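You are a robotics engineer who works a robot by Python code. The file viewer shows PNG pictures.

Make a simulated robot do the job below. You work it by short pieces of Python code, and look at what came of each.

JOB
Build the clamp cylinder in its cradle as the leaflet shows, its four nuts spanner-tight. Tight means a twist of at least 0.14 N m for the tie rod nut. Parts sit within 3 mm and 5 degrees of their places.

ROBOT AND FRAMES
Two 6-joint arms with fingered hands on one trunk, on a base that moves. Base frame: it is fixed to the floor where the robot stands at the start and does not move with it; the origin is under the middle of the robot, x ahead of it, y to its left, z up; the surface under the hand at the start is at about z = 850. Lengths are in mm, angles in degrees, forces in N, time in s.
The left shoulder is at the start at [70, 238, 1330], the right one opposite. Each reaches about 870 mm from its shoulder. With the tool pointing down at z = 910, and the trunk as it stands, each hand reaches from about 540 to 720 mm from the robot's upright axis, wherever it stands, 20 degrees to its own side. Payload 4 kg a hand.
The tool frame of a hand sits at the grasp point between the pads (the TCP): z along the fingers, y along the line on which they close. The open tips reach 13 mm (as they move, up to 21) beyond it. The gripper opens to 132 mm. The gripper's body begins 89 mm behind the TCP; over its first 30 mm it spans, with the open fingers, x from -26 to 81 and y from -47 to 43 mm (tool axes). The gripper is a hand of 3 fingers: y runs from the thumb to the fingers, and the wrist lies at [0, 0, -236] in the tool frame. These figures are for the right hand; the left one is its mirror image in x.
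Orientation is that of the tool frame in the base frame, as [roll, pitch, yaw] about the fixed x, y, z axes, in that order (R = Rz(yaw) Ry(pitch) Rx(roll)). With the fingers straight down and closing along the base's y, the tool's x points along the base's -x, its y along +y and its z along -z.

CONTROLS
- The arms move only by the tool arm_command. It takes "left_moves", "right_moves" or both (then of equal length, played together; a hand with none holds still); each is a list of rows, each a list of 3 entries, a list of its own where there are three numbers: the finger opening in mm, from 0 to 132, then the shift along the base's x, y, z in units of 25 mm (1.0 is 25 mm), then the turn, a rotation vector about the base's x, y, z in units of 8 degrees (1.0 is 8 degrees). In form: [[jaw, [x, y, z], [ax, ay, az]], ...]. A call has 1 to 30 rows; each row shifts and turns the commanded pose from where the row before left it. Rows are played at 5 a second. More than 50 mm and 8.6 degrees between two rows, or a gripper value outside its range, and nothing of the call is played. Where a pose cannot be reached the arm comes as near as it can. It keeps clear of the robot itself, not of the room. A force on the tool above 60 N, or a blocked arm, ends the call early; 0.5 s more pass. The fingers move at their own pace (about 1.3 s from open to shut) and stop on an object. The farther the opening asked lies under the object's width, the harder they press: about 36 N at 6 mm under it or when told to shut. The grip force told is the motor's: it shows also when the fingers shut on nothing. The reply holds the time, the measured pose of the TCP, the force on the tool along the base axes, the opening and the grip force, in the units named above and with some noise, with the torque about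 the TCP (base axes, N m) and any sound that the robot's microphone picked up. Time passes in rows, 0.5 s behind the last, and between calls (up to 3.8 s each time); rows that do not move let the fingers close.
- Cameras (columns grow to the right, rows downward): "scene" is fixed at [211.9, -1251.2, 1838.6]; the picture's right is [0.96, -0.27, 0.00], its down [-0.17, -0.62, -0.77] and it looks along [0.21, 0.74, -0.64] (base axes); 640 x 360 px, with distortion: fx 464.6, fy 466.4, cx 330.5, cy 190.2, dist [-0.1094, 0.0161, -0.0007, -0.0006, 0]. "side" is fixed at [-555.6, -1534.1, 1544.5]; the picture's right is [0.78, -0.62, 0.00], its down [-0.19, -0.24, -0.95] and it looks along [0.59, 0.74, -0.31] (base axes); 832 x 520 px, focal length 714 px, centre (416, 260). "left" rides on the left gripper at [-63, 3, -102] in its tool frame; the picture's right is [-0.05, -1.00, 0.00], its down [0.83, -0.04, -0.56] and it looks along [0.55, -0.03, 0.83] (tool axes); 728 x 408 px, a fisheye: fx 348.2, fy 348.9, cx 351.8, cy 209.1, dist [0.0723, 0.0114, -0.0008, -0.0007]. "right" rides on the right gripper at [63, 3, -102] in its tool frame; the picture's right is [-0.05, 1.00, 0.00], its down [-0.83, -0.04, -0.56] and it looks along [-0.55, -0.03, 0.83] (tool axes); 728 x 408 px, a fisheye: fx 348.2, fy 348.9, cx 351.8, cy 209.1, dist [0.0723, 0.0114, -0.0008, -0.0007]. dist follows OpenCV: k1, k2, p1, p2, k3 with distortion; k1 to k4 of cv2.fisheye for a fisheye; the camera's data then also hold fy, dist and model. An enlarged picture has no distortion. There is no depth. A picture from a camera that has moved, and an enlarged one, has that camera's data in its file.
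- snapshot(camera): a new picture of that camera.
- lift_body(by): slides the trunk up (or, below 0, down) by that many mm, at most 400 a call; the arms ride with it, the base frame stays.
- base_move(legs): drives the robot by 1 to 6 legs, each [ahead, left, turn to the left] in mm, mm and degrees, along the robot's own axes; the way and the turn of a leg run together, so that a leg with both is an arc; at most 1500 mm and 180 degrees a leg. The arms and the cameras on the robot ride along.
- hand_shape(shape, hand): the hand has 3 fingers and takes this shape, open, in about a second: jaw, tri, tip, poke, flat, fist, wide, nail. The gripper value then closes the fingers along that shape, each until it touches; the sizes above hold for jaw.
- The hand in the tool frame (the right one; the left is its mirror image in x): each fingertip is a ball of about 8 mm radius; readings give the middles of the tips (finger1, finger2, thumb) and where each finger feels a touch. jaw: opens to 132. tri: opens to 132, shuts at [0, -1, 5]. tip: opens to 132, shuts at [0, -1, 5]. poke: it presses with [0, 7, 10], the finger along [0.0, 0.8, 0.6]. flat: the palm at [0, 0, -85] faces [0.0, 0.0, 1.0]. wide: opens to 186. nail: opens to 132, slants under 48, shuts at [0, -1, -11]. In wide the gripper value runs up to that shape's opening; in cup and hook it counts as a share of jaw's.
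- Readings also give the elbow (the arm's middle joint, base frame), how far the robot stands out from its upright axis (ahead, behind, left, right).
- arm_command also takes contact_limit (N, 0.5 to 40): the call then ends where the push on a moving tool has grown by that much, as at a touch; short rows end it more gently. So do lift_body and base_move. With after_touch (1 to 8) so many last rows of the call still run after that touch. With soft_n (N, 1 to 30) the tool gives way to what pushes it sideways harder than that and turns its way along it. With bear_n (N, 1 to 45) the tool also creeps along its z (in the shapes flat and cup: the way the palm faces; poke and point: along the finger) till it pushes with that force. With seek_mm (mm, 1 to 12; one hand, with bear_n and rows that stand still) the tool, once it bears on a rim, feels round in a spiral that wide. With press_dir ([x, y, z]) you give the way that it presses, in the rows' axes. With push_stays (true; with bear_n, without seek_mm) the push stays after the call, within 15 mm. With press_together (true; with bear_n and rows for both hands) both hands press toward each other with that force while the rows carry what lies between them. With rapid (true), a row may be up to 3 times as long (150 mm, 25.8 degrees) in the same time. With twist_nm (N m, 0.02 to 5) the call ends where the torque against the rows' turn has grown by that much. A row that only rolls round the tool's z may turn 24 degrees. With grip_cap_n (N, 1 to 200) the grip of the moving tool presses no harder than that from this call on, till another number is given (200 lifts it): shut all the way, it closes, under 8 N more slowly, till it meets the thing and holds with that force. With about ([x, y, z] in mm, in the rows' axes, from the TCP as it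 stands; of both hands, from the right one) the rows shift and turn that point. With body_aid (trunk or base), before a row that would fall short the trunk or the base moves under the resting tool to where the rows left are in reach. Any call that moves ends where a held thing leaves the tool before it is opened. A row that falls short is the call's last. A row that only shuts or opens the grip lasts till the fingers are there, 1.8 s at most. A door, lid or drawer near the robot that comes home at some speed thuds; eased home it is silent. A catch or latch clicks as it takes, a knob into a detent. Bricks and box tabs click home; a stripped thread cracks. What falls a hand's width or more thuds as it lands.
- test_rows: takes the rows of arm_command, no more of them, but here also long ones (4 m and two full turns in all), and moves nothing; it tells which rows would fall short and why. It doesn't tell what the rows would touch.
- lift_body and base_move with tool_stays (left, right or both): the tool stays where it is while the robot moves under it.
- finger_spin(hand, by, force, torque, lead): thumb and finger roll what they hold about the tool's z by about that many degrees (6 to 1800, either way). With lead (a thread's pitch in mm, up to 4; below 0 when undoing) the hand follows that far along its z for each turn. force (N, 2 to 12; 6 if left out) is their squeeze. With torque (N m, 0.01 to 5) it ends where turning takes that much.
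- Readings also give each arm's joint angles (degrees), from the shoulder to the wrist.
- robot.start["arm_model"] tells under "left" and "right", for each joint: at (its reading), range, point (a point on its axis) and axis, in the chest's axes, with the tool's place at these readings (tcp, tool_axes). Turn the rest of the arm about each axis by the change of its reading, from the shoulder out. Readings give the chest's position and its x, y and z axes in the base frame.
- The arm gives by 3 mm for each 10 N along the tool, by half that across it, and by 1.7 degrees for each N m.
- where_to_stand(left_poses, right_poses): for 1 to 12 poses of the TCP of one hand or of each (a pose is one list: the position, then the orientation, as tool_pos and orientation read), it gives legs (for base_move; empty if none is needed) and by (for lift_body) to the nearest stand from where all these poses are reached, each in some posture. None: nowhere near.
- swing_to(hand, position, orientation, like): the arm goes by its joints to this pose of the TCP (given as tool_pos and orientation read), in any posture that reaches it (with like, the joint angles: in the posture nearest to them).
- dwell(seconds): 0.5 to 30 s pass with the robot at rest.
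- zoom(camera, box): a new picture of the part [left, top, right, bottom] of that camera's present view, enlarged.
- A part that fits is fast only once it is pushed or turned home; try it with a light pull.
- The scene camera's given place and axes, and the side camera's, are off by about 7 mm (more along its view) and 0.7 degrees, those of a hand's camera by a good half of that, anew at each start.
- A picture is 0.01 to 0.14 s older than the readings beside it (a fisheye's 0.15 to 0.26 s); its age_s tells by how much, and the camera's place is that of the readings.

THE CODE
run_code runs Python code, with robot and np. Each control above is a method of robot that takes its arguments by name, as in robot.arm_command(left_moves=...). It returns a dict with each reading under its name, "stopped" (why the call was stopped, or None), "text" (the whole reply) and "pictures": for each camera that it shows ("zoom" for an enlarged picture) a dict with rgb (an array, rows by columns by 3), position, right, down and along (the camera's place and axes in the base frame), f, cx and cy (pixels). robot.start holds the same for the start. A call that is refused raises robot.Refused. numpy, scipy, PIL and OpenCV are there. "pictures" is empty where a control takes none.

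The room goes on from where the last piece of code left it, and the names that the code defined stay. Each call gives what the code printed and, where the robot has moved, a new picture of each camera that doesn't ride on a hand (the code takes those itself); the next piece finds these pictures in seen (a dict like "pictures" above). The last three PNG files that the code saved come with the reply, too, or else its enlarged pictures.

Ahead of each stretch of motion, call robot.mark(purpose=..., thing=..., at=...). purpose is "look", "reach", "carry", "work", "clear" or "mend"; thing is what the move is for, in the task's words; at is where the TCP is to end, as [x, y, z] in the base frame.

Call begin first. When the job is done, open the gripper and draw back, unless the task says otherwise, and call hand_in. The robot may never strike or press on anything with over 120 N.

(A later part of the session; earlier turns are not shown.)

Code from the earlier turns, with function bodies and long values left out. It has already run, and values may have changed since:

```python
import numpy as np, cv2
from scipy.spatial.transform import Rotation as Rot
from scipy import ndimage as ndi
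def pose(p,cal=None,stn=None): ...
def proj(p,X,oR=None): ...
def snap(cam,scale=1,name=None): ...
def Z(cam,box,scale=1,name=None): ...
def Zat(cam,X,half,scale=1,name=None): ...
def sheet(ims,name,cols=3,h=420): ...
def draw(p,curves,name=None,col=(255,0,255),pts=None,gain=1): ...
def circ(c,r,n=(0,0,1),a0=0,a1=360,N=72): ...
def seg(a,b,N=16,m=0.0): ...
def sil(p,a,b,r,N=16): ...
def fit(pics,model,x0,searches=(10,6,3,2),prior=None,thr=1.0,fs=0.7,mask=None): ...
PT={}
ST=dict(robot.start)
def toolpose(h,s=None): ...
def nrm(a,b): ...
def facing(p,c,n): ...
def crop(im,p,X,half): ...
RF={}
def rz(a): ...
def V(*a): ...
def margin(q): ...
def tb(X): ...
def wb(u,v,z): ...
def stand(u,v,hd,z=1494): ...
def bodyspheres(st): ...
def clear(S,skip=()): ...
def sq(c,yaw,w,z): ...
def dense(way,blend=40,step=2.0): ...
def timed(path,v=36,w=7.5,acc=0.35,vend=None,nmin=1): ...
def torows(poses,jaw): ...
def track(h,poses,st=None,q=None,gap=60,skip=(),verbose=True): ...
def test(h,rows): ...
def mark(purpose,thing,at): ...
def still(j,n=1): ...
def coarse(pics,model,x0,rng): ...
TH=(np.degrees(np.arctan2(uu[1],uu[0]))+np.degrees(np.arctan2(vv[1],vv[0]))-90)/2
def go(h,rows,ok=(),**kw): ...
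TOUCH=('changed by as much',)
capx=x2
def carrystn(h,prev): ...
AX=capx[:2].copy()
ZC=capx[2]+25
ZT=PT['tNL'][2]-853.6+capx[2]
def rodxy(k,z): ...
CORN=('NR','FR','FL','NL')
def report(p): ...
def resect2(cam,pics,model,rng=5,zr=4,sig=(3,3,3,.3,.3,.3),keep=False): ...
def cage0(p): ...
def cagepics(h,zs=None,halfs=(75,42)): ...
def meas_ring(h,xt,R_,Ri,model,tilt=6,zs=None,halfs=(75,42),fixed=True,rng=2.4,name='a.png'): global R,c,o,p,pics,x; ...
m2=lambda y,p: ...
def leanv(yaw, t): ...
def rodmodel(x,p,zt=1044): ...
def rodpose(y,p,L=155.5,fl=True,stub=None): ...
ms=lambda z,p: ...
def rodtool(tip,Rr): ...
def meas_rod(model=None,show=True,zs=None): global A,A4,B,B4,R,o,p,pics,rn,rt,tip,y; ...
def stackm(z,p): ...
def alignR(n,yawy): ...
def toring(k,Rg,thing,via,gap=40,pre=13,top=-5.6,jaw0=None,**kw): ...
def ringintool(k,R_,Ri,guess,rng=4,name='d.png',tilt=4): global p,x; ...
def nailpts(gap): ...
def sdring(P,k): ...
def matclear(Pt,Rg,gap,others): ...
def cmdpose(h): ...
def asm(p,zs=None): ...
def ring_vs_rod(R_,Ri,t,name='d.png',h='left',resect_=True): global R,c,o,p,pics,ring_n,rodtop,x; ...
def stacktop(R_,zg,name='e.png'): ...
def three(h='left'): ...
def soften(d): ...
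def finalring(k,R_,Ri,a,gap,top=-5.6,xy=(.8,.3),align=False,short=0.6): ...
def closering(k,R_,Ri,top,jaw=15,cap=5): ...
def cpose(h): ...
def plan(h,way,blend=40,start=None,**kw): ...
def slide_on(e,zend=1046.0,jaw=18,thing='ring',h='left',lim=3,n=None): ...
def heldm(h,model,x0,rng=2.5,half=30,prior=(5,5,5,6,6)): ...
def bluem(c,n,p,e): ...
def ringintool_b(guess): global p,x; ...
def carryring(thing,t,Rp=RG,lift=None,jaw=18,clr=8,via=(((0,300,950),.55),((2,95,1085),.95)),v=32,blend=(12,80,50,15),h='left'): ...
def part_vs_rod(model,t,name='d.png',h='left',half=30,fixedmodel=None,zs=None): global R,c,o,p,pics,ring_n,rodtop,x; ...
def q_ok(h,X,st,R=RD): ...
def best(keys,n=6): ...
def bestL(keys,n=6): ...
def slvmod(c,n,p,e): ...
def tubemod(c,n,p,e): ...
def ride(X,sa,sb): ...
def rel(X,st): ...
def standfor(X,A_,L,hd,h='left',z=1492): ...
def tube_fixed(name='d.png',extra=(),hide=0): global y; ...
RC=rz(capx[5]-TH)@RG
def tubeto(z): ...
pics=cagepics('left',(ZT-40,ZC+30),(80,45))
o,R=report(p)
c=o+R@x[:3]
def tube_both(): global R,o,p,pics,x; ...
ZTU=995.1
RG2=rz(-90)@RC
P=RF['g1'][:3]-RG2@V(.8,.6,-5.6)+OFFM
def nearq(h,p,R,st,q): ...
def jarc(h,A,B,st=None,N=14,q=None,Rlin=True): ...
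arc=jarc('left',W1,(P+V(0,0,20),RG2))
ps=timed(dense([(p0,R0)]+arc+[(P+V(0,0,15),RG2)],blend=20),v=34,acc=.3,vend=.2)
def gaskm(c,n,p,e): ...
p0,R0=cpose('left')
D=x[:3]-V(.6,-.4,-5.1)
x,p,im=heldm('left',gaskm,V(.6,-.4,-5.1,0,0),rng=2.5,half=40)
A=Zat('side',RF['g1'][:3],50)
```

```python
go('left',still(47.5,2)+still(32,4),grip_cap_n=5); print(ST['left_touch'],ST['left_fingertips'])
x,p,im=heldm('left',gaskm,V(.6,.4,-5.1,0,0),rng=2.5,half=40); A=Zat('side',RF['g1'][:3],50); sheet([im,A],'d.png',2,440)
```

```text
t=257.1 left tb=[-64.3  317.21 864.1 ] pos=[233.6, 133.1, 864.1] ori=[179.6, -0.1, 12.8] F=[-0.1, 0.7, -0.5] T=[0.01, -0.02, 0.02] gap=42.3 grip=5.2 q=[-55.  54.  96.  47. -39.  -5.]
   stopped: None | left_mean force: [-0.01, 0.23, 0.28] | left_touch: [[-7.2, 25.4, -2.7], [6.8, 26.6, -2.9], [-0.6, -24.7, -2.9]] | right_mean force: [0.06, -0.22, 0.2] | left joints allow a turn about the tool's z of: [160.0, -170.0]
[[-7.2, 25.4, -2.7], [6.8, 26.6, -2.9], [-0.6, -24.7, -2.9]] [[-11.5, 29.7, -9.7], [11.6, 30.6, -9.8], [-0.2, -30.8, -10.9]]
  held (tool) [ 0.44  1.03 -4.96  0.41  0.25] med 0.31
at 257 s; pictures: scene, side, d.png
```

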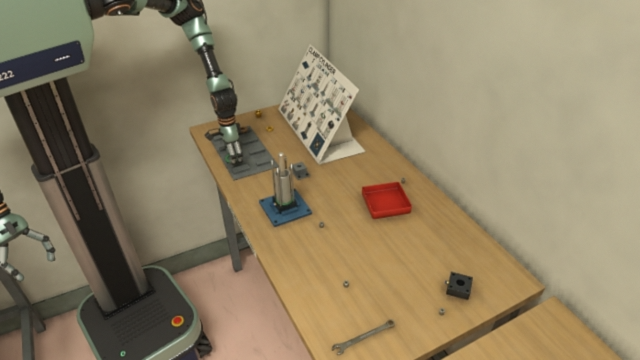

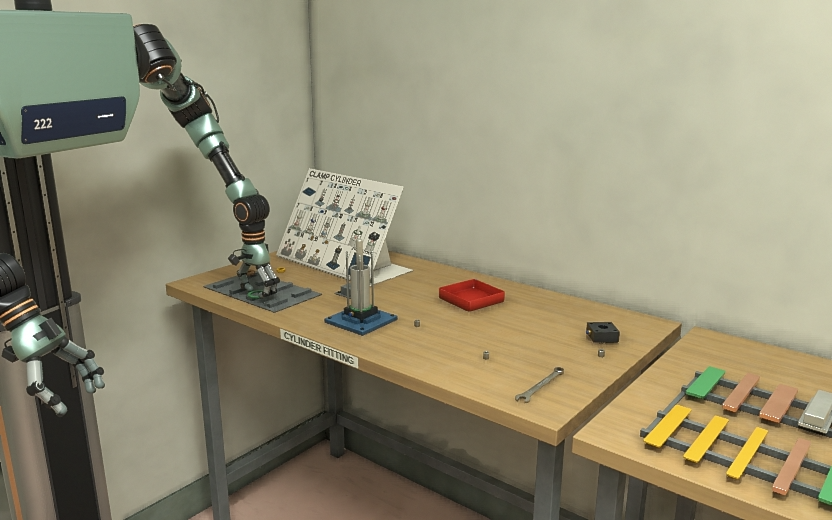

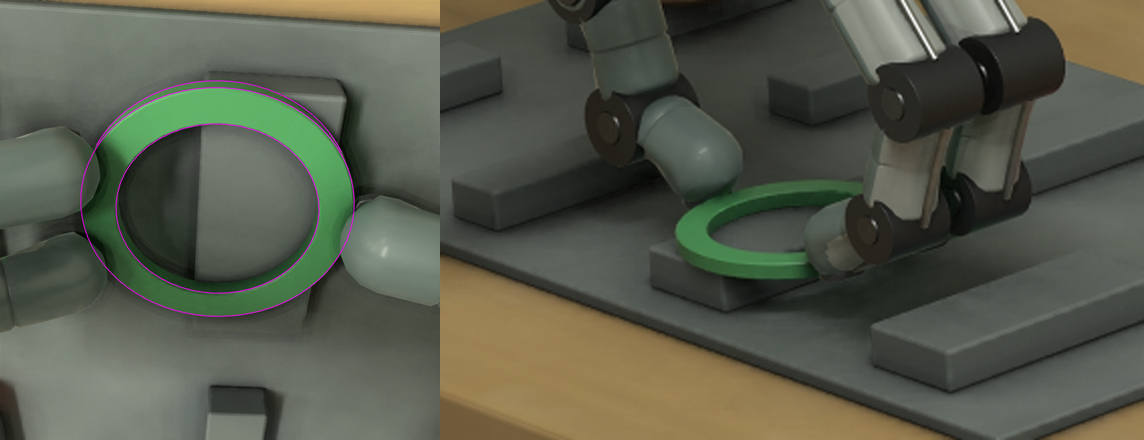

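```python
OFF=rz(TH)@V(2.0,1.5,-2.2)
p0,R0=cpose('left'); tgt=V(*AX,ZT+11)-RC@x[:3]+OFF
arc=jarc('left',(p0+V(0,0,18),R0),(wb(-22,64,1082),rz(-5)@RC))
ps=timed(dense([(p0,R0)]+arc+[(tgt+V(0,0,42),RC),(tgt,RC)],blend=14),v=30,acc=.22,vend=.15); Q=track('left',ps,gap=43,skip=('prod',)); test('left',torows(ps,32)); print(np.round([tb(a) for a,_ in ps]).tolist())
assert min(margin(q) for q in Q)>3
mark('carry','second green gasket',tgt+V(0,0,-49)); go('left',torows(ps,32)+still(32,4)); print(ST['left_touch'])
def asm2(p):
    cv=[]
    for k in CORN: cv+=sil(p,rodxy(k,ZC+40),rodxy(k,ZT-20),2.73,16)+[circ(rodxy(k,ZT),1.75,N=14)]
    T=sq(AX,capx[5],59.8,ZC); a=facing(p,V(*AX,ZC),V(0,0,1))
    return cv+[seg(T[i],T[(i+1)%4],14,.05) for i in range(4)]+[circ(PT[k],4.2,N=16) for k in('cNL','cNR','cFL','cFR')]+[circ(V(*AX,ZTU-.5),23.4,N=50),circ(V(*AX,ZC+3.6),26.5,a0=a-70,a1=a+70,N=24)]
def part_vs_axis(model,h='left',half=40,scene=asm2,name='d.png',rng=4,fixedmodel=None):
    global x,p,o,R,c,ring_n,pics
    pprev=p; snap(h); carrystn(h,pprev); pics=cagepics(h,(ZT-40,ZT-20),(85,45)); resect2(h,pics,scene,rng=rng,zr=4,keep=True)
    x,p,im=heldm(h,model,x[:5],rng=1.5,half=half); o,R=report(p); c=o+R@x[:3]; ring_n=-R@nrm(x[3],x[4])
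    A=Zat('side',c,42); B=Zat('scene',c,42); m2=lambda y,q:(fixedmodel or model)(y[:3],nrm(y[3],y[4]),q,[])
    y,inf=fit([A,B],m2,np.r_[c,np.degrees(-ring_n[1]),np.degrees(ring_n[0])],searches=(5,4,3,2),prior=[2,2,2,5,5])
    print('  part - axis: hand',rz(-TH)@(c-V(*AX,0)),'fixed',rz(-TH)@(y[:3]-V(*AX,0)),'| tilt deg',np.degrees(rz(-TH)@ring_n)[:2],np.degrees(rz(-TH)@nrm(*y[3:]))[:2],'cmd-vision',rz(-TH)@(cmdpose(h)-o))
    sheet([draw(pics[0],scene(pics[0])),draw(pics[1],scene(pics[1])),im]+[draw(q,m2(y,q)) for q in(A,B)],name,3,360)
    return c-V(*AX,0),y[:3]-V(*AX,0)
e1,e2=part_vs_axis(gaskm)
```

```text
20 rows; q min [-59.  45.  89.  45. -98.  -6.] max [  6.  71. 107.  67. -36.  87.] end [  6.  45.  89.  45. -95.  76.] margin 6.8 max step 10.7 clear (11, 'cage/finger')
  test: every row is in reach
left fingertips at the last pose, as now bent (base frame): [[398.0, -166.0, 1050.0], [392.0, -143.0, 1050.0], [335.0, -168.0, 1052.0]]
[[-63.0, 318.0, 863.0], [-63.0, 318.0, 870.0], [-62.0, 314.0, 882.0], [-59.0, 295.0, 887.0], [-54.0, 271.0, 895.0], [-48.0, 244.0, 906.0], [-43.0, 219.0, 919.0], [-39.0, 194.0, 934.0], [-35.0, 171.0, 951.0], [-31.0, 149.0, 969.0], [-28.0, 128.0, 989.0], [-26.0, 110.0, 1011.0], [-24.0, 93.0, 1033.0], [-23.0, 78.0, 1057.0], [-21.0, 62.0, 1080.0], [-12.0, 36.0, 1082.0], [-4.0, 15.0, 1083.0], [1.0, 2.0, 1072.0], [1.0, 2.0, 1057.0], [1.0, 2.0, 1047.0], [1.0, 2.0, 1041.0]]
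t=262.8 left tb=[   2.6     0.92 1041.1 ] pos=[367.4, -161.2, 1041.1] ori=[-179.6, 0.5, 102.3] F=[-0.2, 0.6, -0.8] T=[-0.05, -0.03, 0.05] gap=42.3 grip=4.7 q=[  6.  45.  89.  45. -95.  76.]
   stopped: None | left_mean force: [-0.03, 0.01, 0.36] | left_touch: [[-6.6, 26.6, -3.0], [6.6, 27.2, -2.1], [-0.4, -24.7, -3.1]] | right_mean force: [0.28, 0.13, 0.03] | left joints allow a turn about the tool's z of: [240.0, -90.0]
[[-6.6, 26.6, -3.0], [6.6, 27.2, -2.1], [-0.4, -24.7, -3.1]]
  station [ 1.96  1.71 -4.51  0.19  0.12 -0.35] med 0.65
  held (tool) [ 0.4   1.31 -4.8   0.49 -0.28] med 0.22
  tool by camera tb [   1.36   -0.57 1043.61] [-179.71    0.49   90.16] reading tb [   2.6     0.92 1041.1 ]
  part - axis: hand [   2.68   -0.69 1048.4 ] fixed [   2.33   -1.15 1048.57] | tilt deg [0.78 0.77] [1.07 0.35] cmd-vision [-0.76  1.98 -3.  ]
at 263 s; pictures: scene, side, d.png
```

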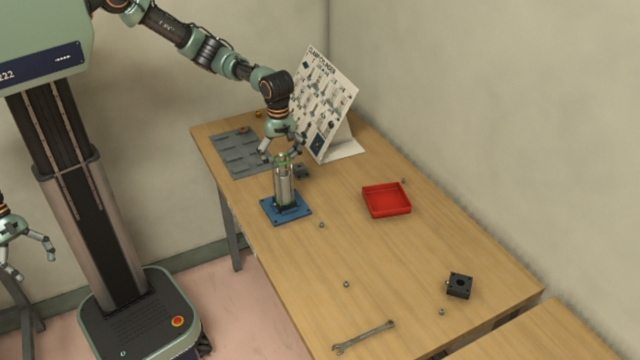

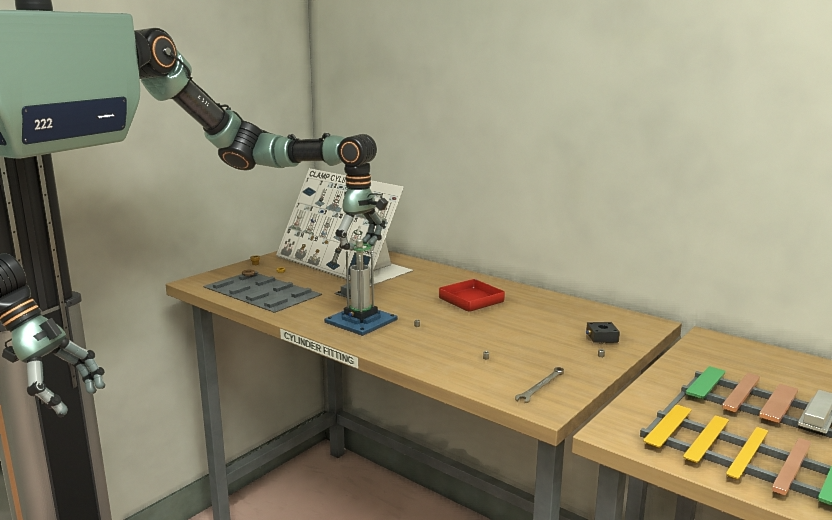

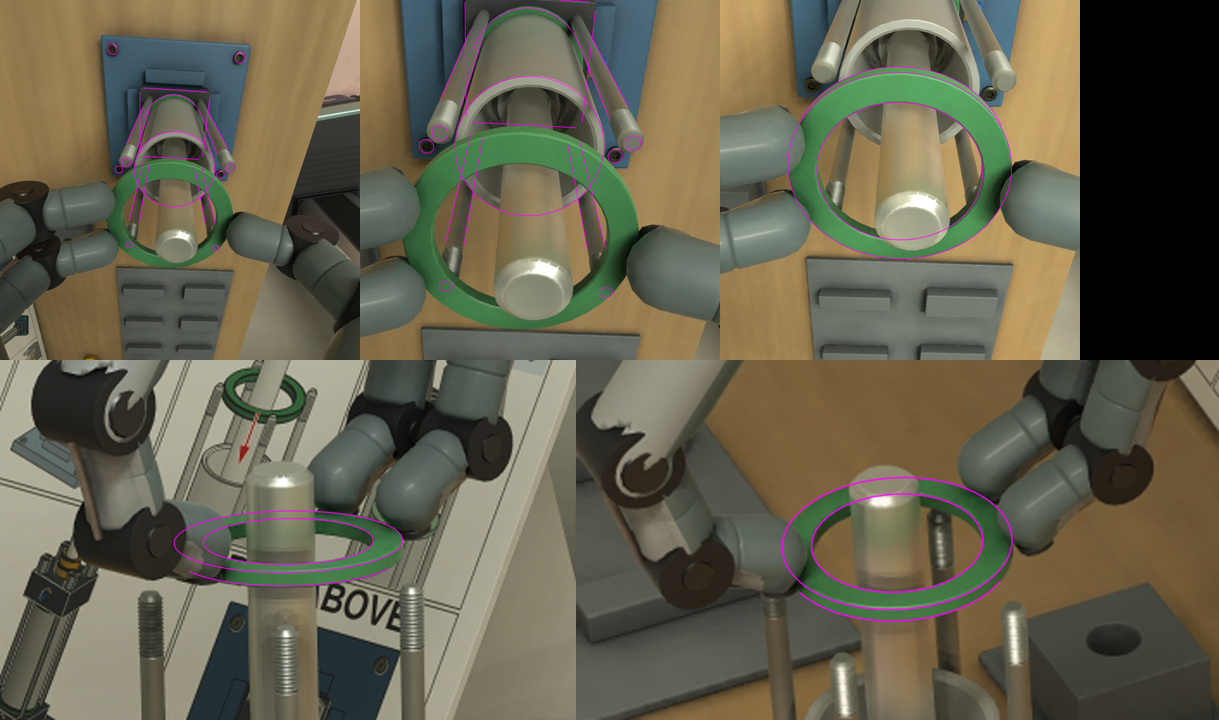

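```python
def centre(h,e,dz,jaw,n=None,soft=True,settle=3,v=3):
    p0,R0=toolpose(h); d=-V(e[0],e[1],0); d=soften(d) if soft else d
    dR=np.eye(3) if n is None else Rot.from_rotvec(np.cross(n,V(0,0,1))).as_matrix(); arm=R0@x[:3]
    ps=timed(dense([(p0,R0),(p0+d+V(0,0,dz)+arm-dR@arm,dR@R0)]),v=v,w=2); go(h,torows(ps,jaw)+still(jaw,settle))
centre('left',(e1+e2)/2,-5,32,n=ring_n); e1,e2=part_vs_axis(gaskm,rng=2.4)
```

```text
t=264.3 left tb=[   0.79    1.53 1035.6 ] pos=[365.5, -161.0, 1035.6] ori=[179.6, -0.3, 102.4] F=[0.1, 0.3, 0.4] T=[0.0, -0.06, 0.02] gap=42.3 grip=5.2 q=[  6.  44.  90.  43. -96.  76.]
   stopped: None | left_mean force: [-0.2, 0.08, -0.14] | left_touch: [[-6.3, 27.1, -3.7], [6.7, 26.6, -2.4], [-1.5, -24.9, -2.7]] | right_mean force: [-0.07, -0.03, -0.06] | left joints allow a turn about the tool's z of: [240.0, -90.0]
  station [ 3.5   2.34 -2.26  0.19  0.13 -0.42] med 0.67
  held (tool) [ 0.44  1.3  -4.75  0.44 -0.23] med 0.23
  tool by camera tb [  -2.14    0.74 1038.15] [179.53  -0.19  90.12] reading tb [   0.79    1.53 1035.6 ]
  part - axis: hand [  -0.9     0.61 1042.91] fixed [  -0.93    0.04 1043.51] | tilt deg [-0.03  0.04] [ 0.17 -0.13] cmd-vision [ 1.58  1.07 -2.35]
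at 264 s; pictures: scene, side, d.png
```

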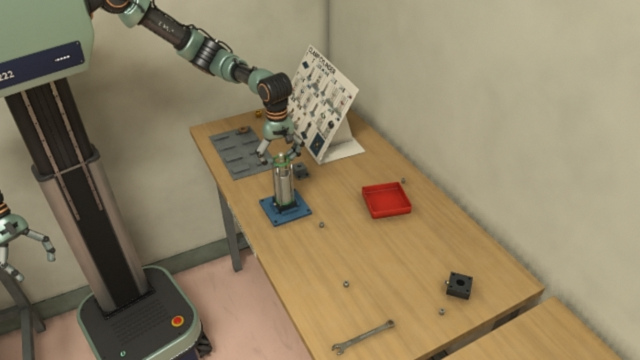

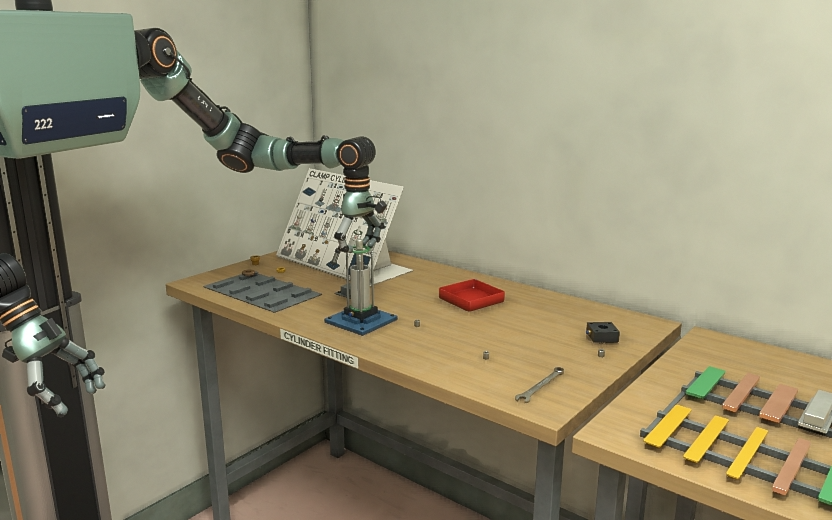

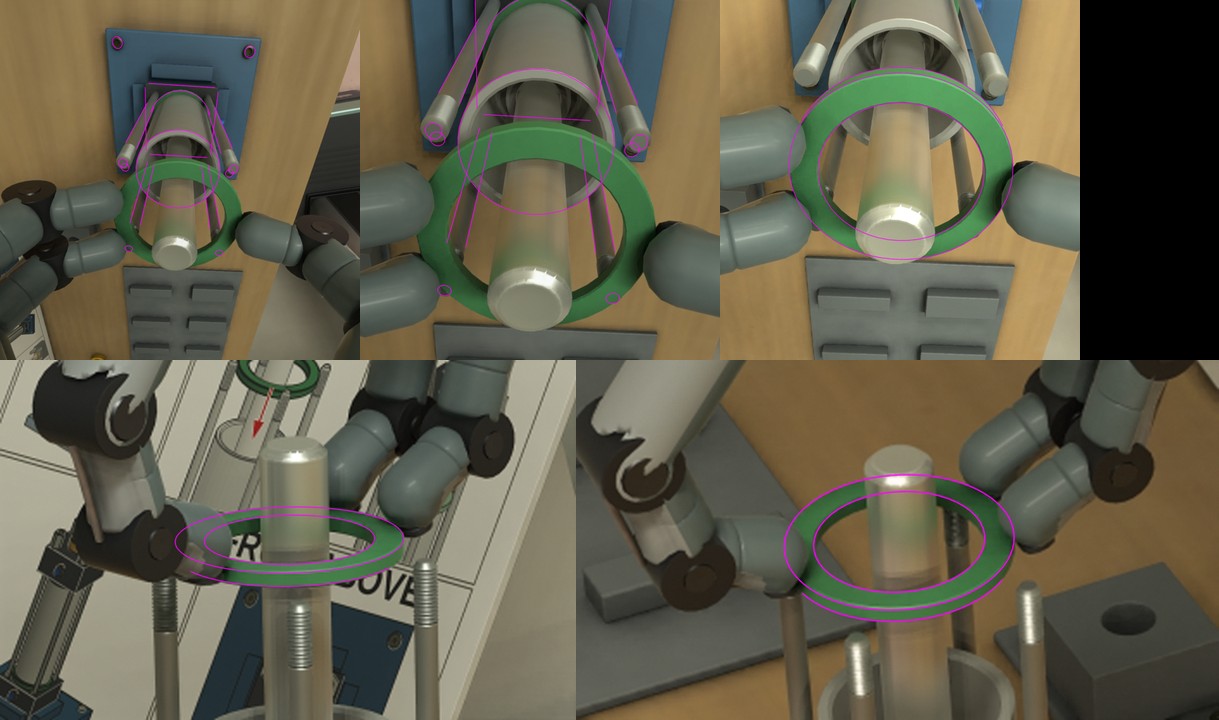

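```python
d=rz(TH)@V(.35,-.1,0)
rows=[[32,[float(a) for a in(d/3+V(0,0,-2.5))/25],[0,0,0]]]*3+[[32,[0,0,-4.7/25],[0,0,0]]]*7
go('left',rows+still(32,2),contact_limit=3); print(ST['left_touch'])
e1,e2=part_vs_axis(gaskm,rng=2.4)
```

```text
t=266.9 left tb=[ -0.14   1.94 995.  ] pos=[364.5, -160.8, 995.0] ori=[179.7, -0.4, 102.2] F=[0.6, -0.5, -0.6] T=[-0.03, 0.02, 0.0] gap=42.5 grip=5.1 q=[  6.  39.  84.  39. -91.  73.]
   stopped: None | left_mean force: [0.51, -0.34, -0.27] | left_touch: [[-7.3, 25.9, -2.8], [6.5, 27.8, -2.0], [-0.7, -25.9, -3.1]] | right_mean force: [0.05, 0.05, -0.23] | left joints allow a turn about the tool's z of: [240.0, -100.0]
[[-7.3, 25.9, -2.8], [6.5, 27.8, -2.0], [-0.7, -25.9, -3.1]]
  station [ 3.71  5.83 -4.38  1.3  -0.29 -0.34] med 0.75
  held (tool) [ 0.53  1.44 -4.64  0.63  0.26] med 0.25
  tool by camera tb [ -2.47   0.33 999.67] [179.18   0.99  89.94] reading tb [ -0.14   1.94 995.  ]
  part - axis: hand [  -1.11    0.37 1004.32] fixed [  -1.78   -1.43 1004.79] | tilt deg [-0.18  0.74] [0.34 2.79] cmd-vision [ 1.89  1.54 -4.18]
at 267 s; pictures: scene, side, d.png
```

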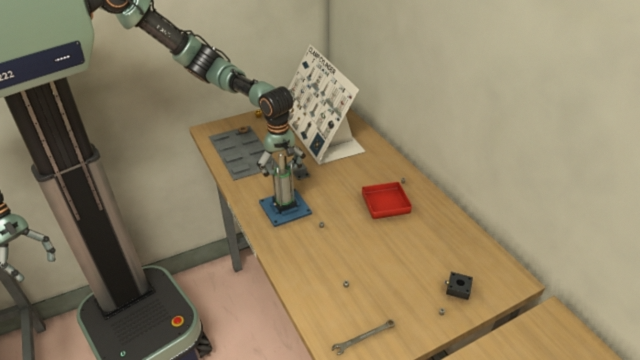

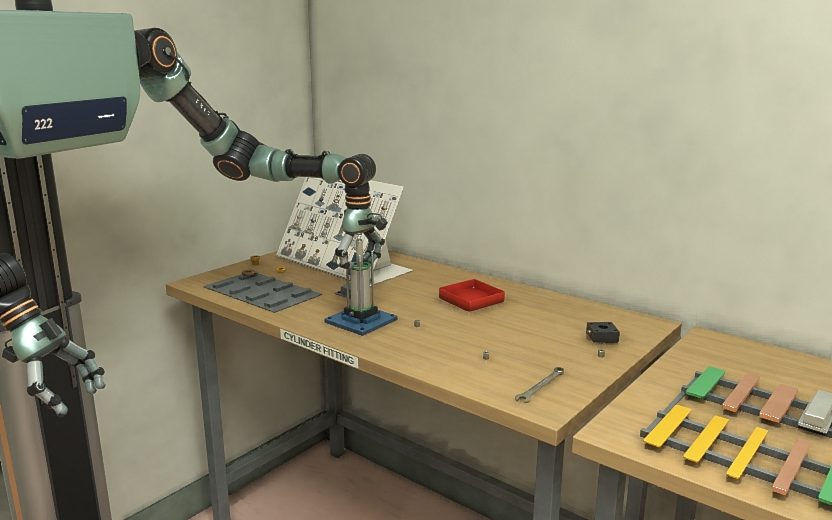

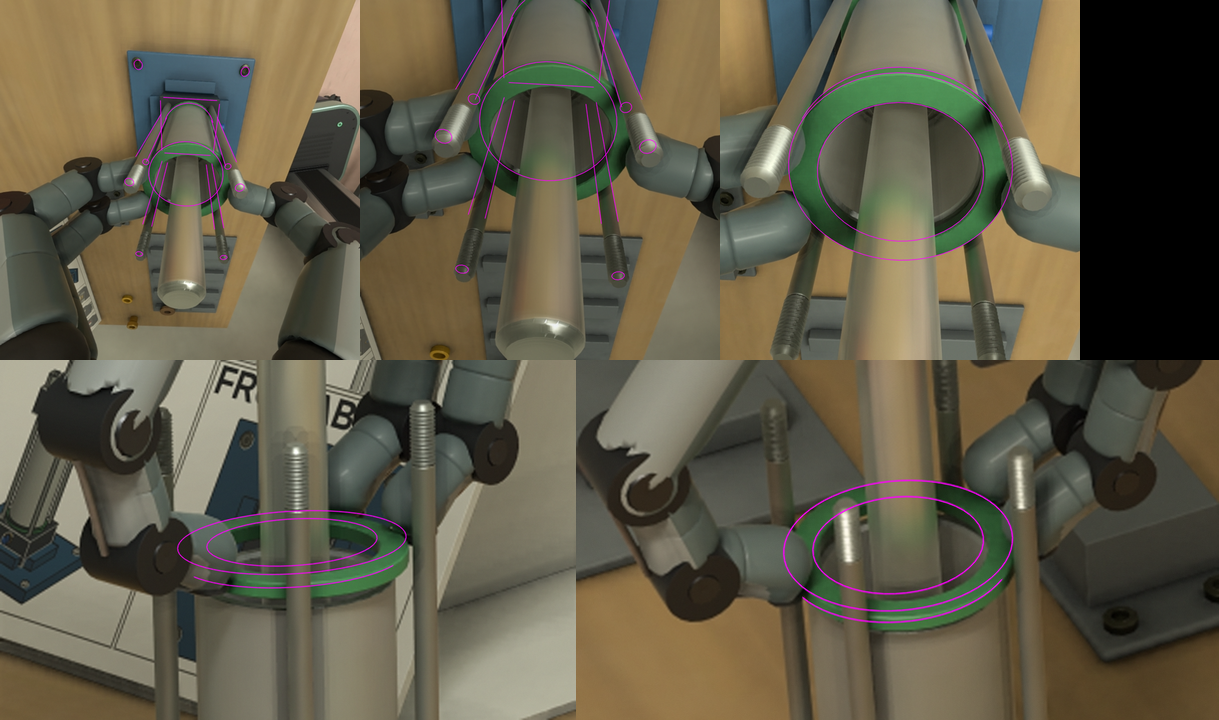

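```python
d=rz(TH)@V(.6,-.25,0)
rows=[[32,[float(a) for a in(d/2+V(0,0,-.7))/25],[0,0,0]]]*2+[[32,[0,0,-.7/25],[0,0,0]]]*5
go('left',rows,ok=TOUCH,contact_limit=2); print(ST['left_touch'])
def asm3(p):
    cv=[]
    for k in CORN: cv+=sil(p,rodxy(k,ZT-32),rodxy(k,ZT-20),2.73,8)+[circ(rodxy(k,ZT),1.75,N=14)]
    T=sq(AX,capx[5],59.8,ZC); a=facing(p,V(*AX,ZC),V(0,0,1))
    return cv+[circ(PT[k],4.2,N=16) for k in('cNR','cFR')]+[circ(V(*AX,ZC+3.6),26.5,a0=a-40,a1=a+40,N=14),seg(T[0],T[1],14,.05)]
A=Zat('side',V(*AX,997),30); B=Zat('scene',V(*AX,997),34)
def gt(z,q):
    c=V(AX[0]+z[0],AX[1]+z[1],z[2]); a=facing(q,c,V(0,0,1)); return [circ(c-V(0,0,.4),26.5,a0=a-50,a1=a+95,N=40),circ(c-V(0,0,3.6),26.5,a0=a-50,a1=a+80,N=30),circ(c-V(0,0,.4),19.75,a0=a-50,a1=a+140,N=30)]
z=coarse([A,B],gt,V(0,0,999.5),{0:(2,.5),1:(2,.5),2:(2,.5)}); z,inf=fit([A,B],gt,z,searches=(4,3,2)); print(rz(-TH)@z,inf['med'])
sheet([draw(q,gt(z,q),gain=1.4) for q in(A,B)],'d.png',2,440)
```

```text
t=268.7 left tb=[  0.99   0.57 991.5 ] pos=[365.9, -161.9, 991.5] ori=[179.5, -0.2, 102.3] F=[-0.1, -0.8, 2.2] T=[0.01, -0.03, 0.0] gap=42.5 grip=4.7 q=[  6.  39.  83.  38. -91.  72.]
   stopped: None | left_touch: [[-6.8, 26.7, -2.2], [7.6, 27.0, -2.5], [-0.8, -25.8, -3.1]] | left joints allow a turn about the tool's z of: [240.0, -100.0]
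[[-6.8, 26.7, -2.2], [7.6, 27.0, -2.5], [-0.8, -25.8, -3.1]]
[  0.53  -1.02 999.33] 0.4089336243021938
at 269 s; pictures: scene, side, d.png
```

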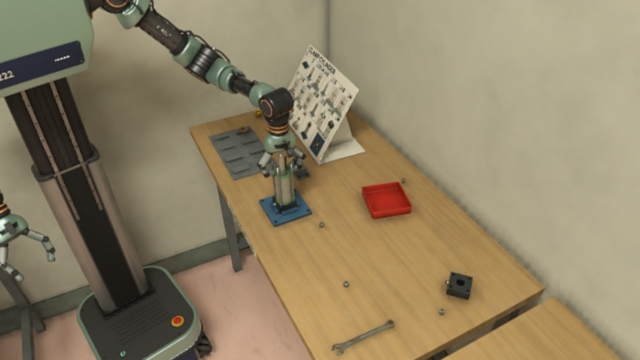

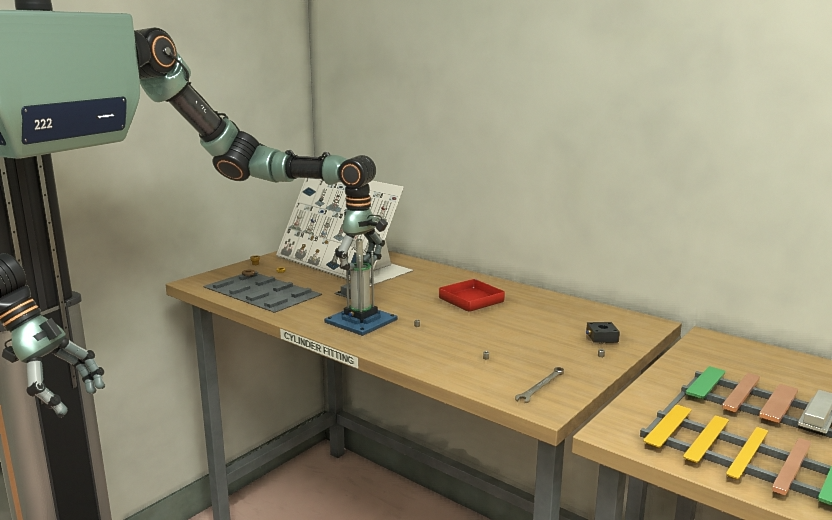

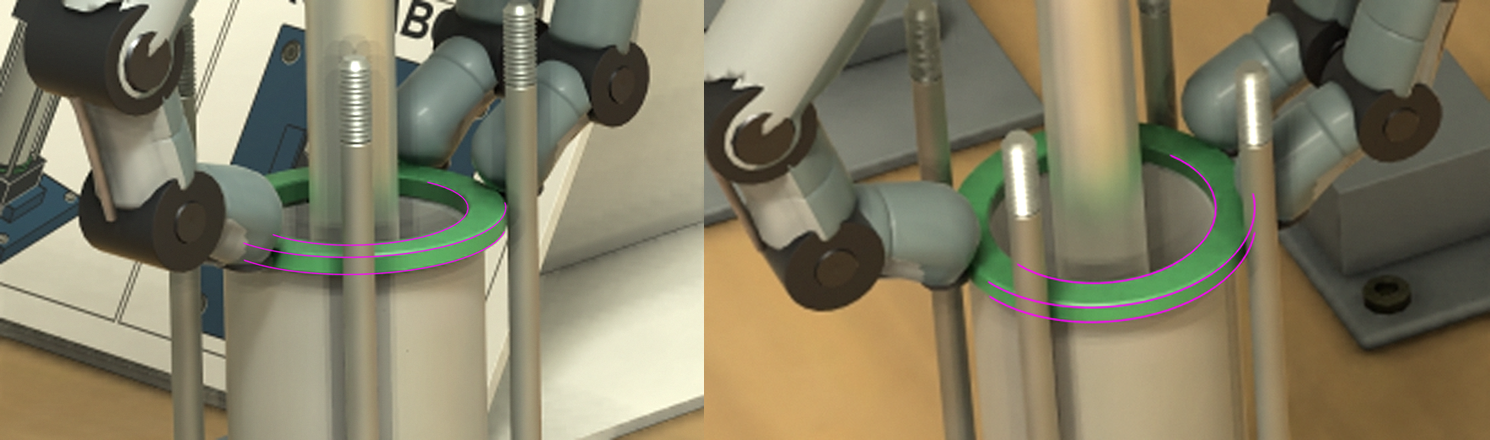

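```python
p0,R0=cpose('left'); up=p0+V(0,0,100); mark('clear','second green gasket',up)
go('left',still(48,2)+torows(plan('left',[(up,R0)],start=(p0,R0),v=30,acc=.35),[52,56,60]))
A=Zat('side',V(*AX,997),30); B=Zat('scene',V(*AX,997),34)
def gt(z,q):
    c=V(AX[0]+z[0],AX[1]+z[1],z[2]); a=facing(q,c,V(0,0,1)); return [circ(c-V(0,0,.4),26.5,a0=a-150,a1=a+150,N=60),circ(c-V(0,0,3.6),26.5,a0=a-80,a1=a+80,N=30),circ(c-V(0,0,.4),19.75,a0=a-140,a1=a+140,N=40)]
z,inf=fit([A,B],gt,z,searches=(4,3,2)); print(rz(-TH)@z,inf['med']); ZG2=z[2]
TP=Zat('side',rodxy('NR',ZT-9),13); TP2=Zat('side',rodxy('FR',ZT-9),13)
sheet([draw(q,gt(z,q),gain=1.4) for q in(A,B)]+[TP,TP2],'d.png',2,400)
ring_=[(85*np.cos(a),85*np.sin(a),1035) for a in np.radians(np.arange(0,360,45))]+[(u,v,1060) for u in(-21,21) for v in(-21,21)]+[(0,0,1095)]
picks={'cap':(278,-512,868),'A':(66,-126,862),'B':(20,-358,862),'C':(192,-550,862),'span':(5,-512,853)}
out=[]
for hd in range(50,101,5):
  for u in range(-560,-330,15):
    for v in range(-640,-330,15):
        st=stand(u,v,hd,1492)
        if clear(bodyspheres(st),skip=('leaflet',))[0]<45: continue
        m1=min(q_ok('right',wb(*X),st)[0] for X in ring_)
        if m1<2: continue
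        m2={k:round(q_ok('right',wb(*X),st)[0]) for k,X in picks.items()}
        out.append((round(min(m1,min(m2.values())),1),(u,v,hd),round(m1,1),m2))
for o_ in sorted(out,key=lambda a:-a[0])[:10]: print(o_)
print(); 
for o_ in sorted(out,key=lambda a:-min(a[2],*[a[3][k] for k in('A','B','C','span')]))[:6]: print(o_)
```

```text
t=271.2 left tb=[  -0.24    1.04 1093.6 ] pos=[364.6, -161.7, 1093.6] ori=[179.5, -0.8, 102.3] F=[-0.5, -0.3, -0.3] T=[-0.02, 0.01, 0.01] gap=59.3 grip=0.1 q=[   8.   49.   95.   49. -102.   81.]
   stopped: None | left joints allow a turn about the tool's z of: [250.0, -90.0]
[  0.39  -1.   999.45] 0.4510126127297204
(np.float64(4.1), (-440, -490, 80), np.float64(4.1), {'cap': 15, 'A': 32, 'B': 30, 'C': 11, 'span': 5})
(4, (-425, -520, 85), np.float64(4.2), {'cap': 15, 'A': 32, 'B': 28, 'C': 5, 'span': 4})
(np.float64(3.4), (-455, -460, 75), np.float64(3.4), {'cap': 7, 'A': 30, 'B': 32, 'C': 14, 'span': 7})
(np.float64(3.3), (-425, -475, 75), np.float64(3.3), {'cap': 16, 'A': 26, 'B': 34, 'C': 13, 'span': 8})
(np.float64(3.3), (-425, -490, 80), np.float64(3.3), {'cap': 15, 'A': 31, 'B': 30, 'C': 8, 'span': 5})
(np.float64(3.1), (-455, -445, 70), np.float64(3.1), {'cap': 7, 'A': 25, 'B': 37, 'C': 14, 'span': 11})
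(np.float64(3.0), (-440, -475, 75), np.float64(3.0), {'cap': 16, 'A': 27, 'B': 34, 'C': 13, 'span': 9})
(3, (-455, -475, 80), np.float64(3.8), {'cap': 6, 'A': 32, 'B': 28, 'C': 12, 'span': 3})
(np.float64(2.9), (-440, -475, 80), np.float64(2.9), {'cap': 14, 'A': 33, 'B': 27, 'C': 9, 'span': 3})
(np.float64(2.5), (-440, -460, 75), np.float64(2.5), {'cap': 15, 'A': 28, 'B': 32, 'C': 13, 'span': 7})

(-99, (-515, -430, 75), np.float64(4.9), {'cap': -99, 'A': 24, 'B': 24, 'C': 12, 'span': 5})
(np.float64(4.1), (-440, -490, 80), np.float64(4.1), {'cap': 15, 'A': 32, 'B': 30, 'C': 11, 'span': 5})
(-99, (-515, -415, 75), np.float64(4.2), {'cap': -99, 'A': 28, 'B': 23, 'C': 9, 'span': 4})
(-99, (-500, -430, 75), np.float64(4.0), {'cap': -99, 'A': 28, 'B': 25, 'C': 16, 'span': 5})
(-99, (-485, -445, 75), np.float64(4.0), {'cap': -99, 'A': 28, 'B': 28, 'C': 15, 'span': 6})
(-11, (-470, -475, 80), np.float64(4.8), {'cap': -11, 'A': 29, 'B': 28, 'C': 14, 'span': 4})
at 271 s; pictures: scene, side, d.png
```

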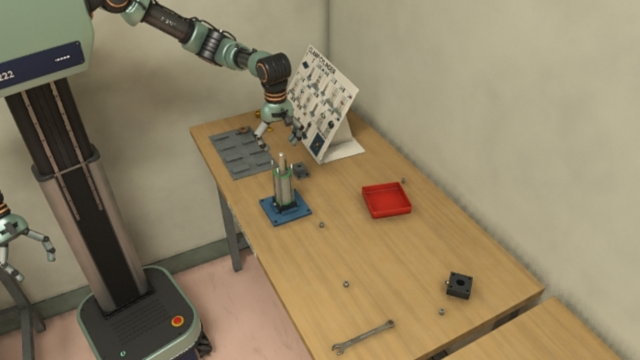

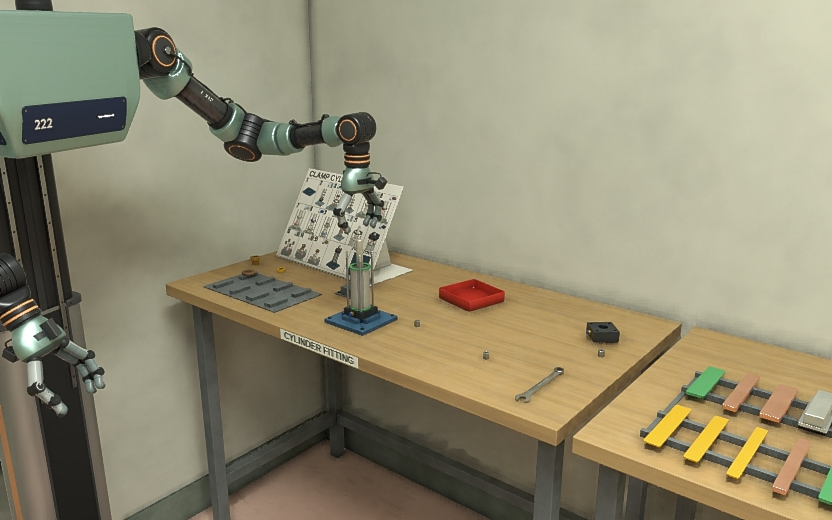

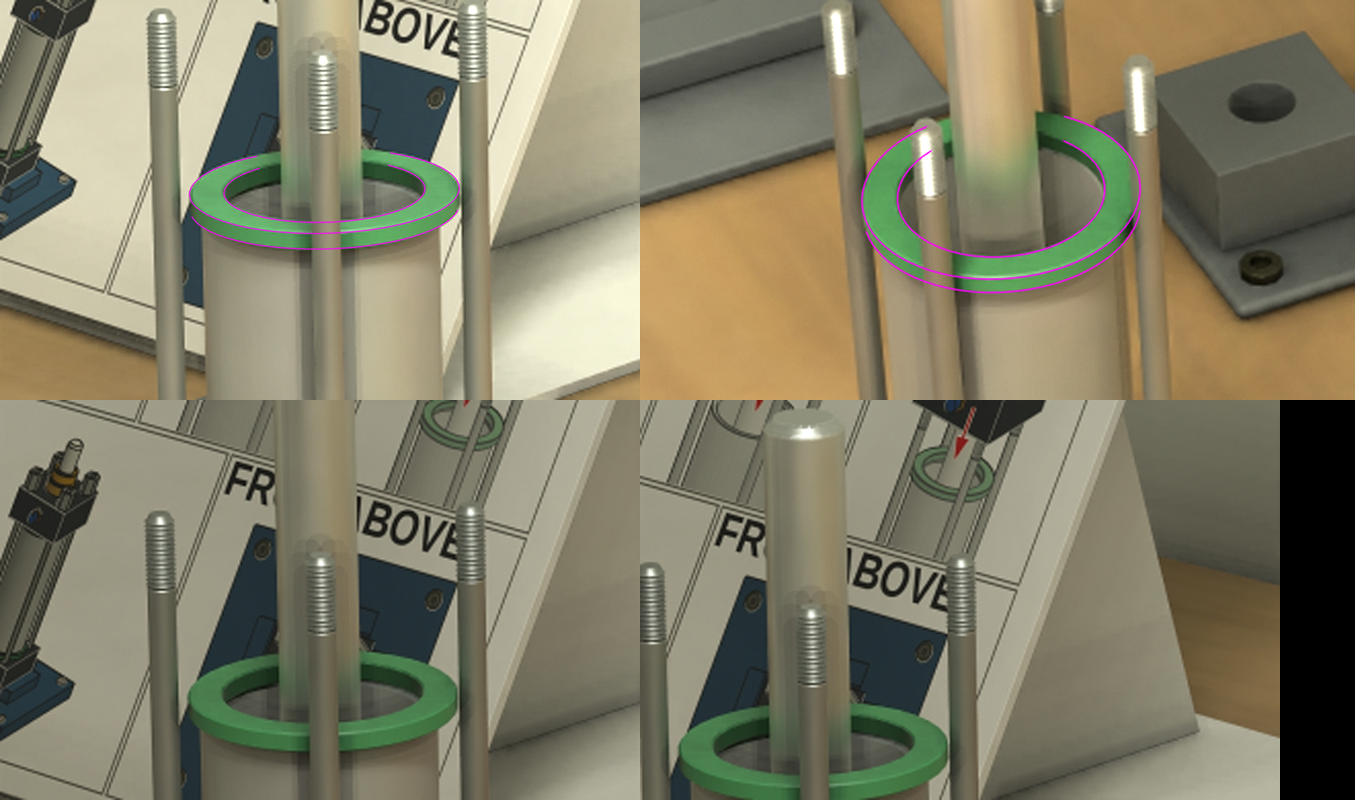

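```python
for k,q in(('NR',TP),('FR',TP),('NL',TP)):
    zz=np.arange(ZT-17,ZT-2,.05); pr=0
    for dx in(-.8,0,.8):
        X=np.array([rodxy(k,z_)+q['R0'][0]*dx for z_ in zz]); uv=(proj(q,X)-.5).astype(np.float32); pr=pr+cv2.remap(q['rgb'].astype(np.float32).mean(2),uv[:,:1].copy(),uv[:,1:].copy(),cv2.INTER_CUBIC)[:,0]
    pr=pr-ndi.gaussian_filter1d(pr,30); P_=np.arange(.6,3,.01); amp=[abs((pr*np.hanning(len(zz))*np.exp(2j*np.pi*zz/a)).sum()) for a in P_]; print(k,'pitch',P_[int(np.argmax(amp))])
ims=[]
for X,hf in((wb(278,-512,872),50),(wb(60,-514,857),30),(wb(-89,-508,857),30)):
    for cam in('side','scene'): ims.append(np.clip(Zat(cam,X,hf)['rgb']*1.3,0,255).astype(np.uint8))
sheet(ims,'d.png',2,400)
sheet([Z('side',[285,215,345,262]),Z('side',[320,195,405,260])],'e.png',2,480)
```

```text
NR pitch 1.0000000000000004
FR pitch 1.0000000000000004
NL pitch 1.0000000000000004
at 271 s; pictures: d.png, e.png
```

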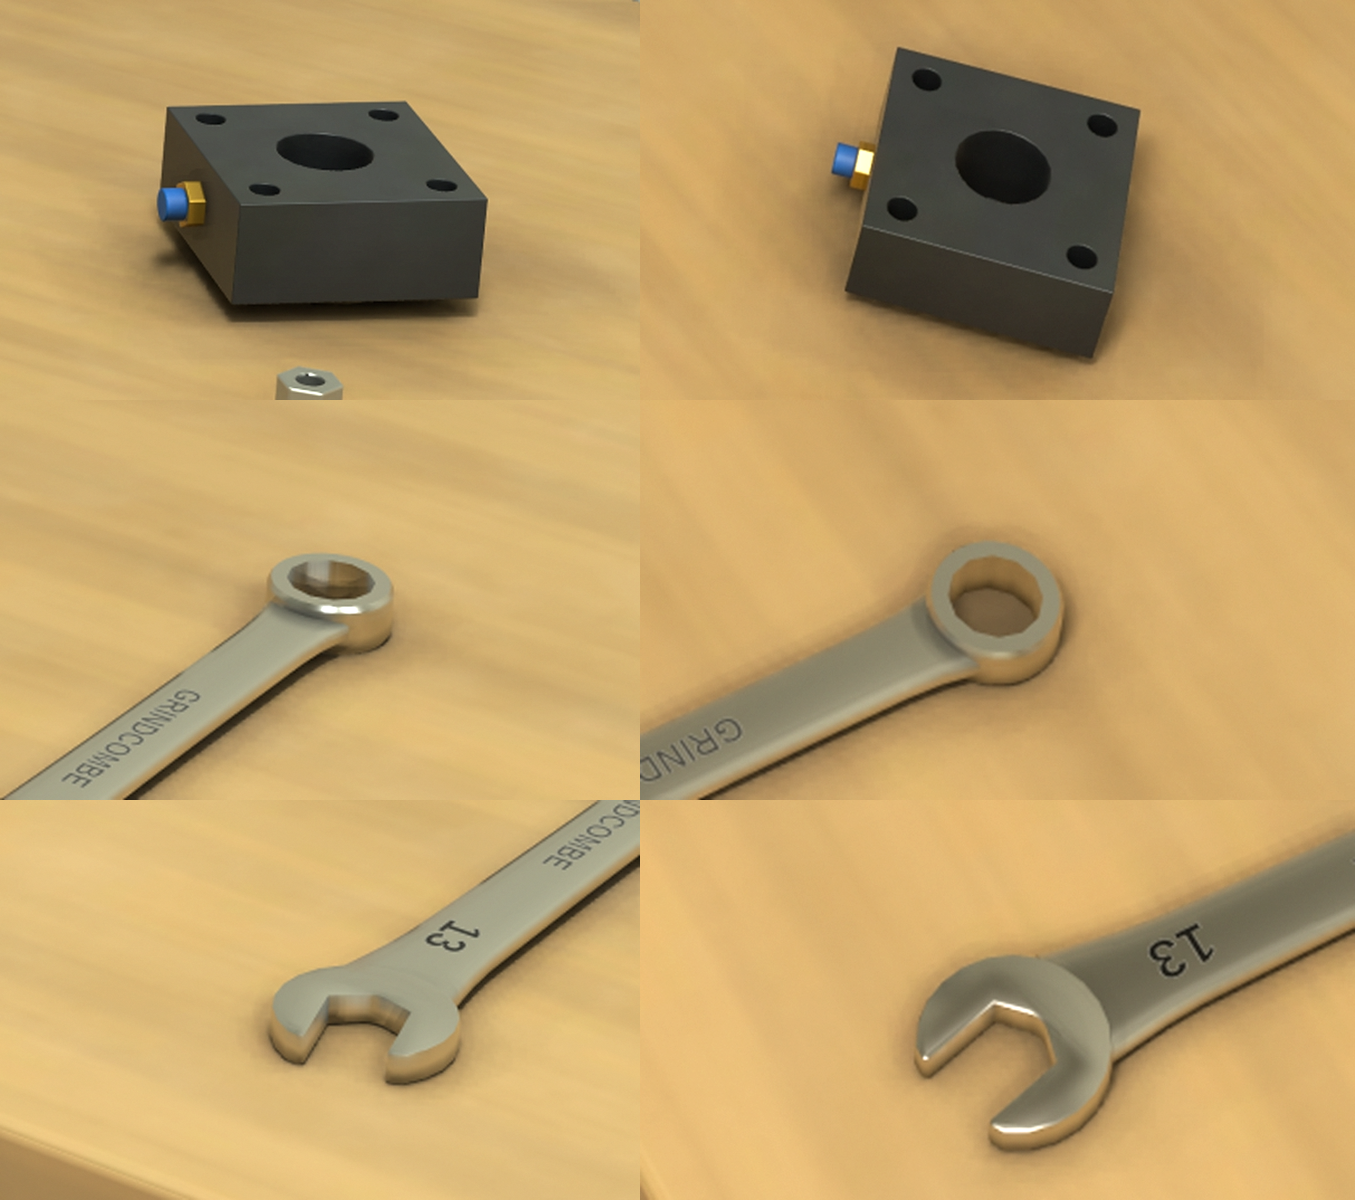

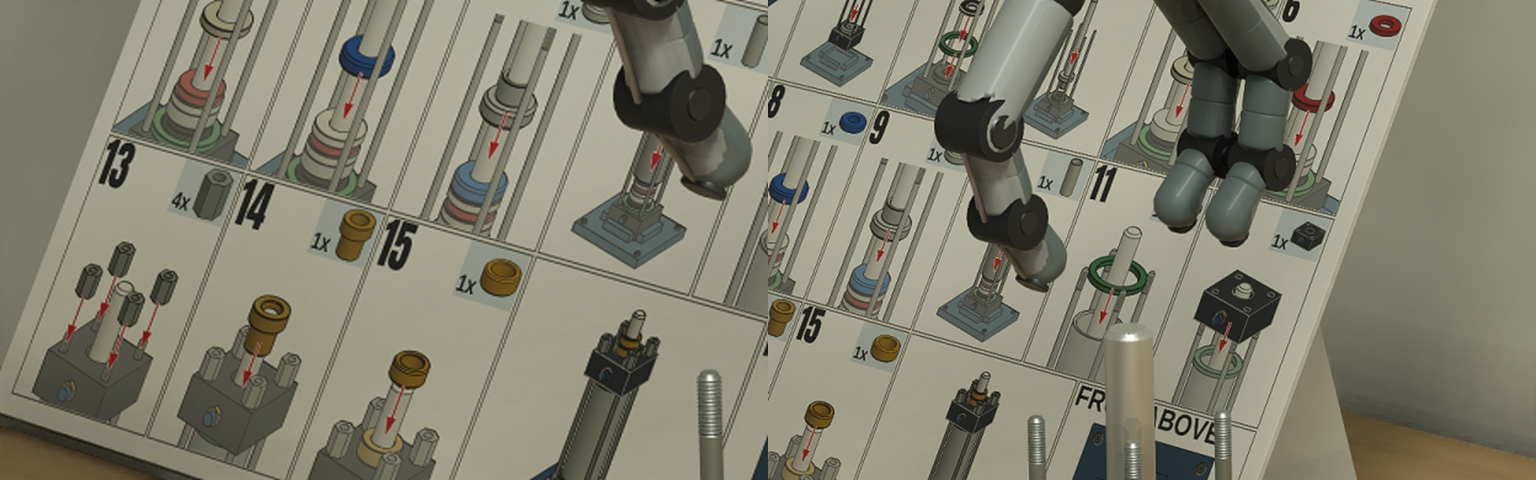

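```python
def tcap(c,Rc,p,T=26.,W=59.8,hole=3.3,bore=10.9,sides=True):
    "c: centre of the top face; Rc: its axes (port toward -x)"
    o,_=pose(p); K=[c+Rc@V(a*W/2,b*W/2,0) for a,b in((-1,-1),(1,-1),(1,1),(-1,1))]; n=Rc[:,2]
    cv=[seg(K[i],K[(i+1)%4],14,.04) for i in range(4)]+[circ(c+Rc@V(a*21.5,b*21.5,0),hole,n,N=18) for a in(-1,1) for b in(-1,1)]+[circ(c,bore,n,N=36)]
    if sides:
        vis=[(o-(K[i]+K[(i+1)%4])/2)@((K[i]+K[(i+1)%4])/2-c)>0.12*30*np.linalg.norm(o-c) for i in range(4)]
        for i in range(4):
            if vis[i]: cv.append(seg(K[i]-n*T,K[(i+1)%4]-n*T,14,.04))
            if vis[i] or vis[i-1]: cv.append(seg(K[i],K[i]-n*T,8,.1))
    return cv
c0=np.mean([PT[k] for k in('kFL','kFR','kNL','kNR')],0); d_=(PT['kFL']+PT['kFR']-PT['kNL']-PT['kNR']); y0=np.degrees(np.arctan2(d_[1],d_[0]))
PP=[Zat(cam,c0-V(0,0,10),50) for cam in('side','scene')]
m=lambda z,q:tcap(z[:3],rz(z[3]),q,z[4],z[5],z[6],z[7])
TC,inf=fit(PP,m,V(*c0,y0,26,59.8,3.3,10.9),searches=(6,4,3,2)); print(TC,tb(TC[:3]),inf['med']); ims=[draw(q,m(TC,q)) for q in PP]
def hexpts(c,Rc,af=13.): return [c+Rc@V(np.cos(a),np.sin(a),0)*af/np.sqrt(3) for a in np.radians(np.arange(0,360,60))]
def nutm(c,Rc,p,H=13.,af=13.,hole=2.9,ch=.5):
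    "c: centre of the top face; a corner along Rc's x"
    o,_=pose(p); n=Rc[:,2]; K=hexpts(c-n*ch,Rc,af); cv=[circ(c,hole,n,N=18)]
    vis=[(o-(K[i]+K[(i+1)%6])/2)@((K[i]+K[(i+1)%6])/2-c+n*ch)>0.08*6.5*np.linalg.norm(o-c) for i in range(6)]
    Kt=hexpts(c,Rc,af-2*ch)
    for i in range(6):
        cv.append(seg(K[i],K[(i+1)%6],6,.12) if vis[i] else seg((K[i]+Kt[i])/2,(K[(i+1)%6]+Kt[(i+1)%6])/2,6,.12))
        if vis[i]: cv.append(seg(K[i]-n*(H-2*ch),K[(i+1)%6]-n*(H-2*ch),6,.12))
        if vis[i] or vis[i-1]: cv.append(seg(K[i],K[i]-n*(H-2*ch),7,.12))
    return cv
NUT={}
for k in'ABCD':
    PP=[Zat(cam,PT['n'+k]-V(0,0,6),20,2) for cam in(('side','scene') if k!='D' else('scene',))]
    m=lambda z,q:nutm(z[:3],rz(z[3]),q,z[4],z[5])
    z=coarse(PP,m,V(*PT['n'+k],0,13,13),{0:(1,.5),1:(1,.5),3:(30,5)}); z,inf=fit(PP,m,z,searches=(8,5,3),prior=[2,2,1 if k!='D' else .1,20,1,.5]); NUT[k]=z; print(k,z,tb(z[:3]),round(inf['med'],2))
    ims+=[crop(draw(q,m(z,q)),q,z[:3]-V(0,0,6),16) for q in PP]
sheet(ims,'d.png',5,260)
```

```text
[ 746.79 -602.88  884.84  -35.04   25.7    59.59    3.46   11.28] [ 277.36 -512.42  884.84] 0.36321002099437777
A [ 456.59 -271.2   867.68  -15.89   14.08   13.28] [  65.86 -125.77  867.68] 0.94
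Traceback (most recent call last):
  File "code181", line 30, in <module>
    z=coarse(PP,m,V(*PT['n'+k],0,13,13),{0:(1,.5),1:(1,.5),3:(30,5)}); z,inf=fit(PP,m,z,searches=(8,5,3),prior=[2,2,1 if k!='D' else .1,20,1,.5]); NUT[k]=z; print(k,z,tb(z[:3]),round(inf['med'],2))
                                                                             ~~~^^^^^^^^^^^^^^^^^^^^^^^^^^^^^^^^^^^^^^^^^^^^^^^^^^^^^^^^^^^^^^^^^
ValueError: operands could not be broadcast together with shapes (100,2) (87,2)
at 271 s; pictures: 1002_zoom.png, 1003_zoom.png, 1004_zoom.png
```

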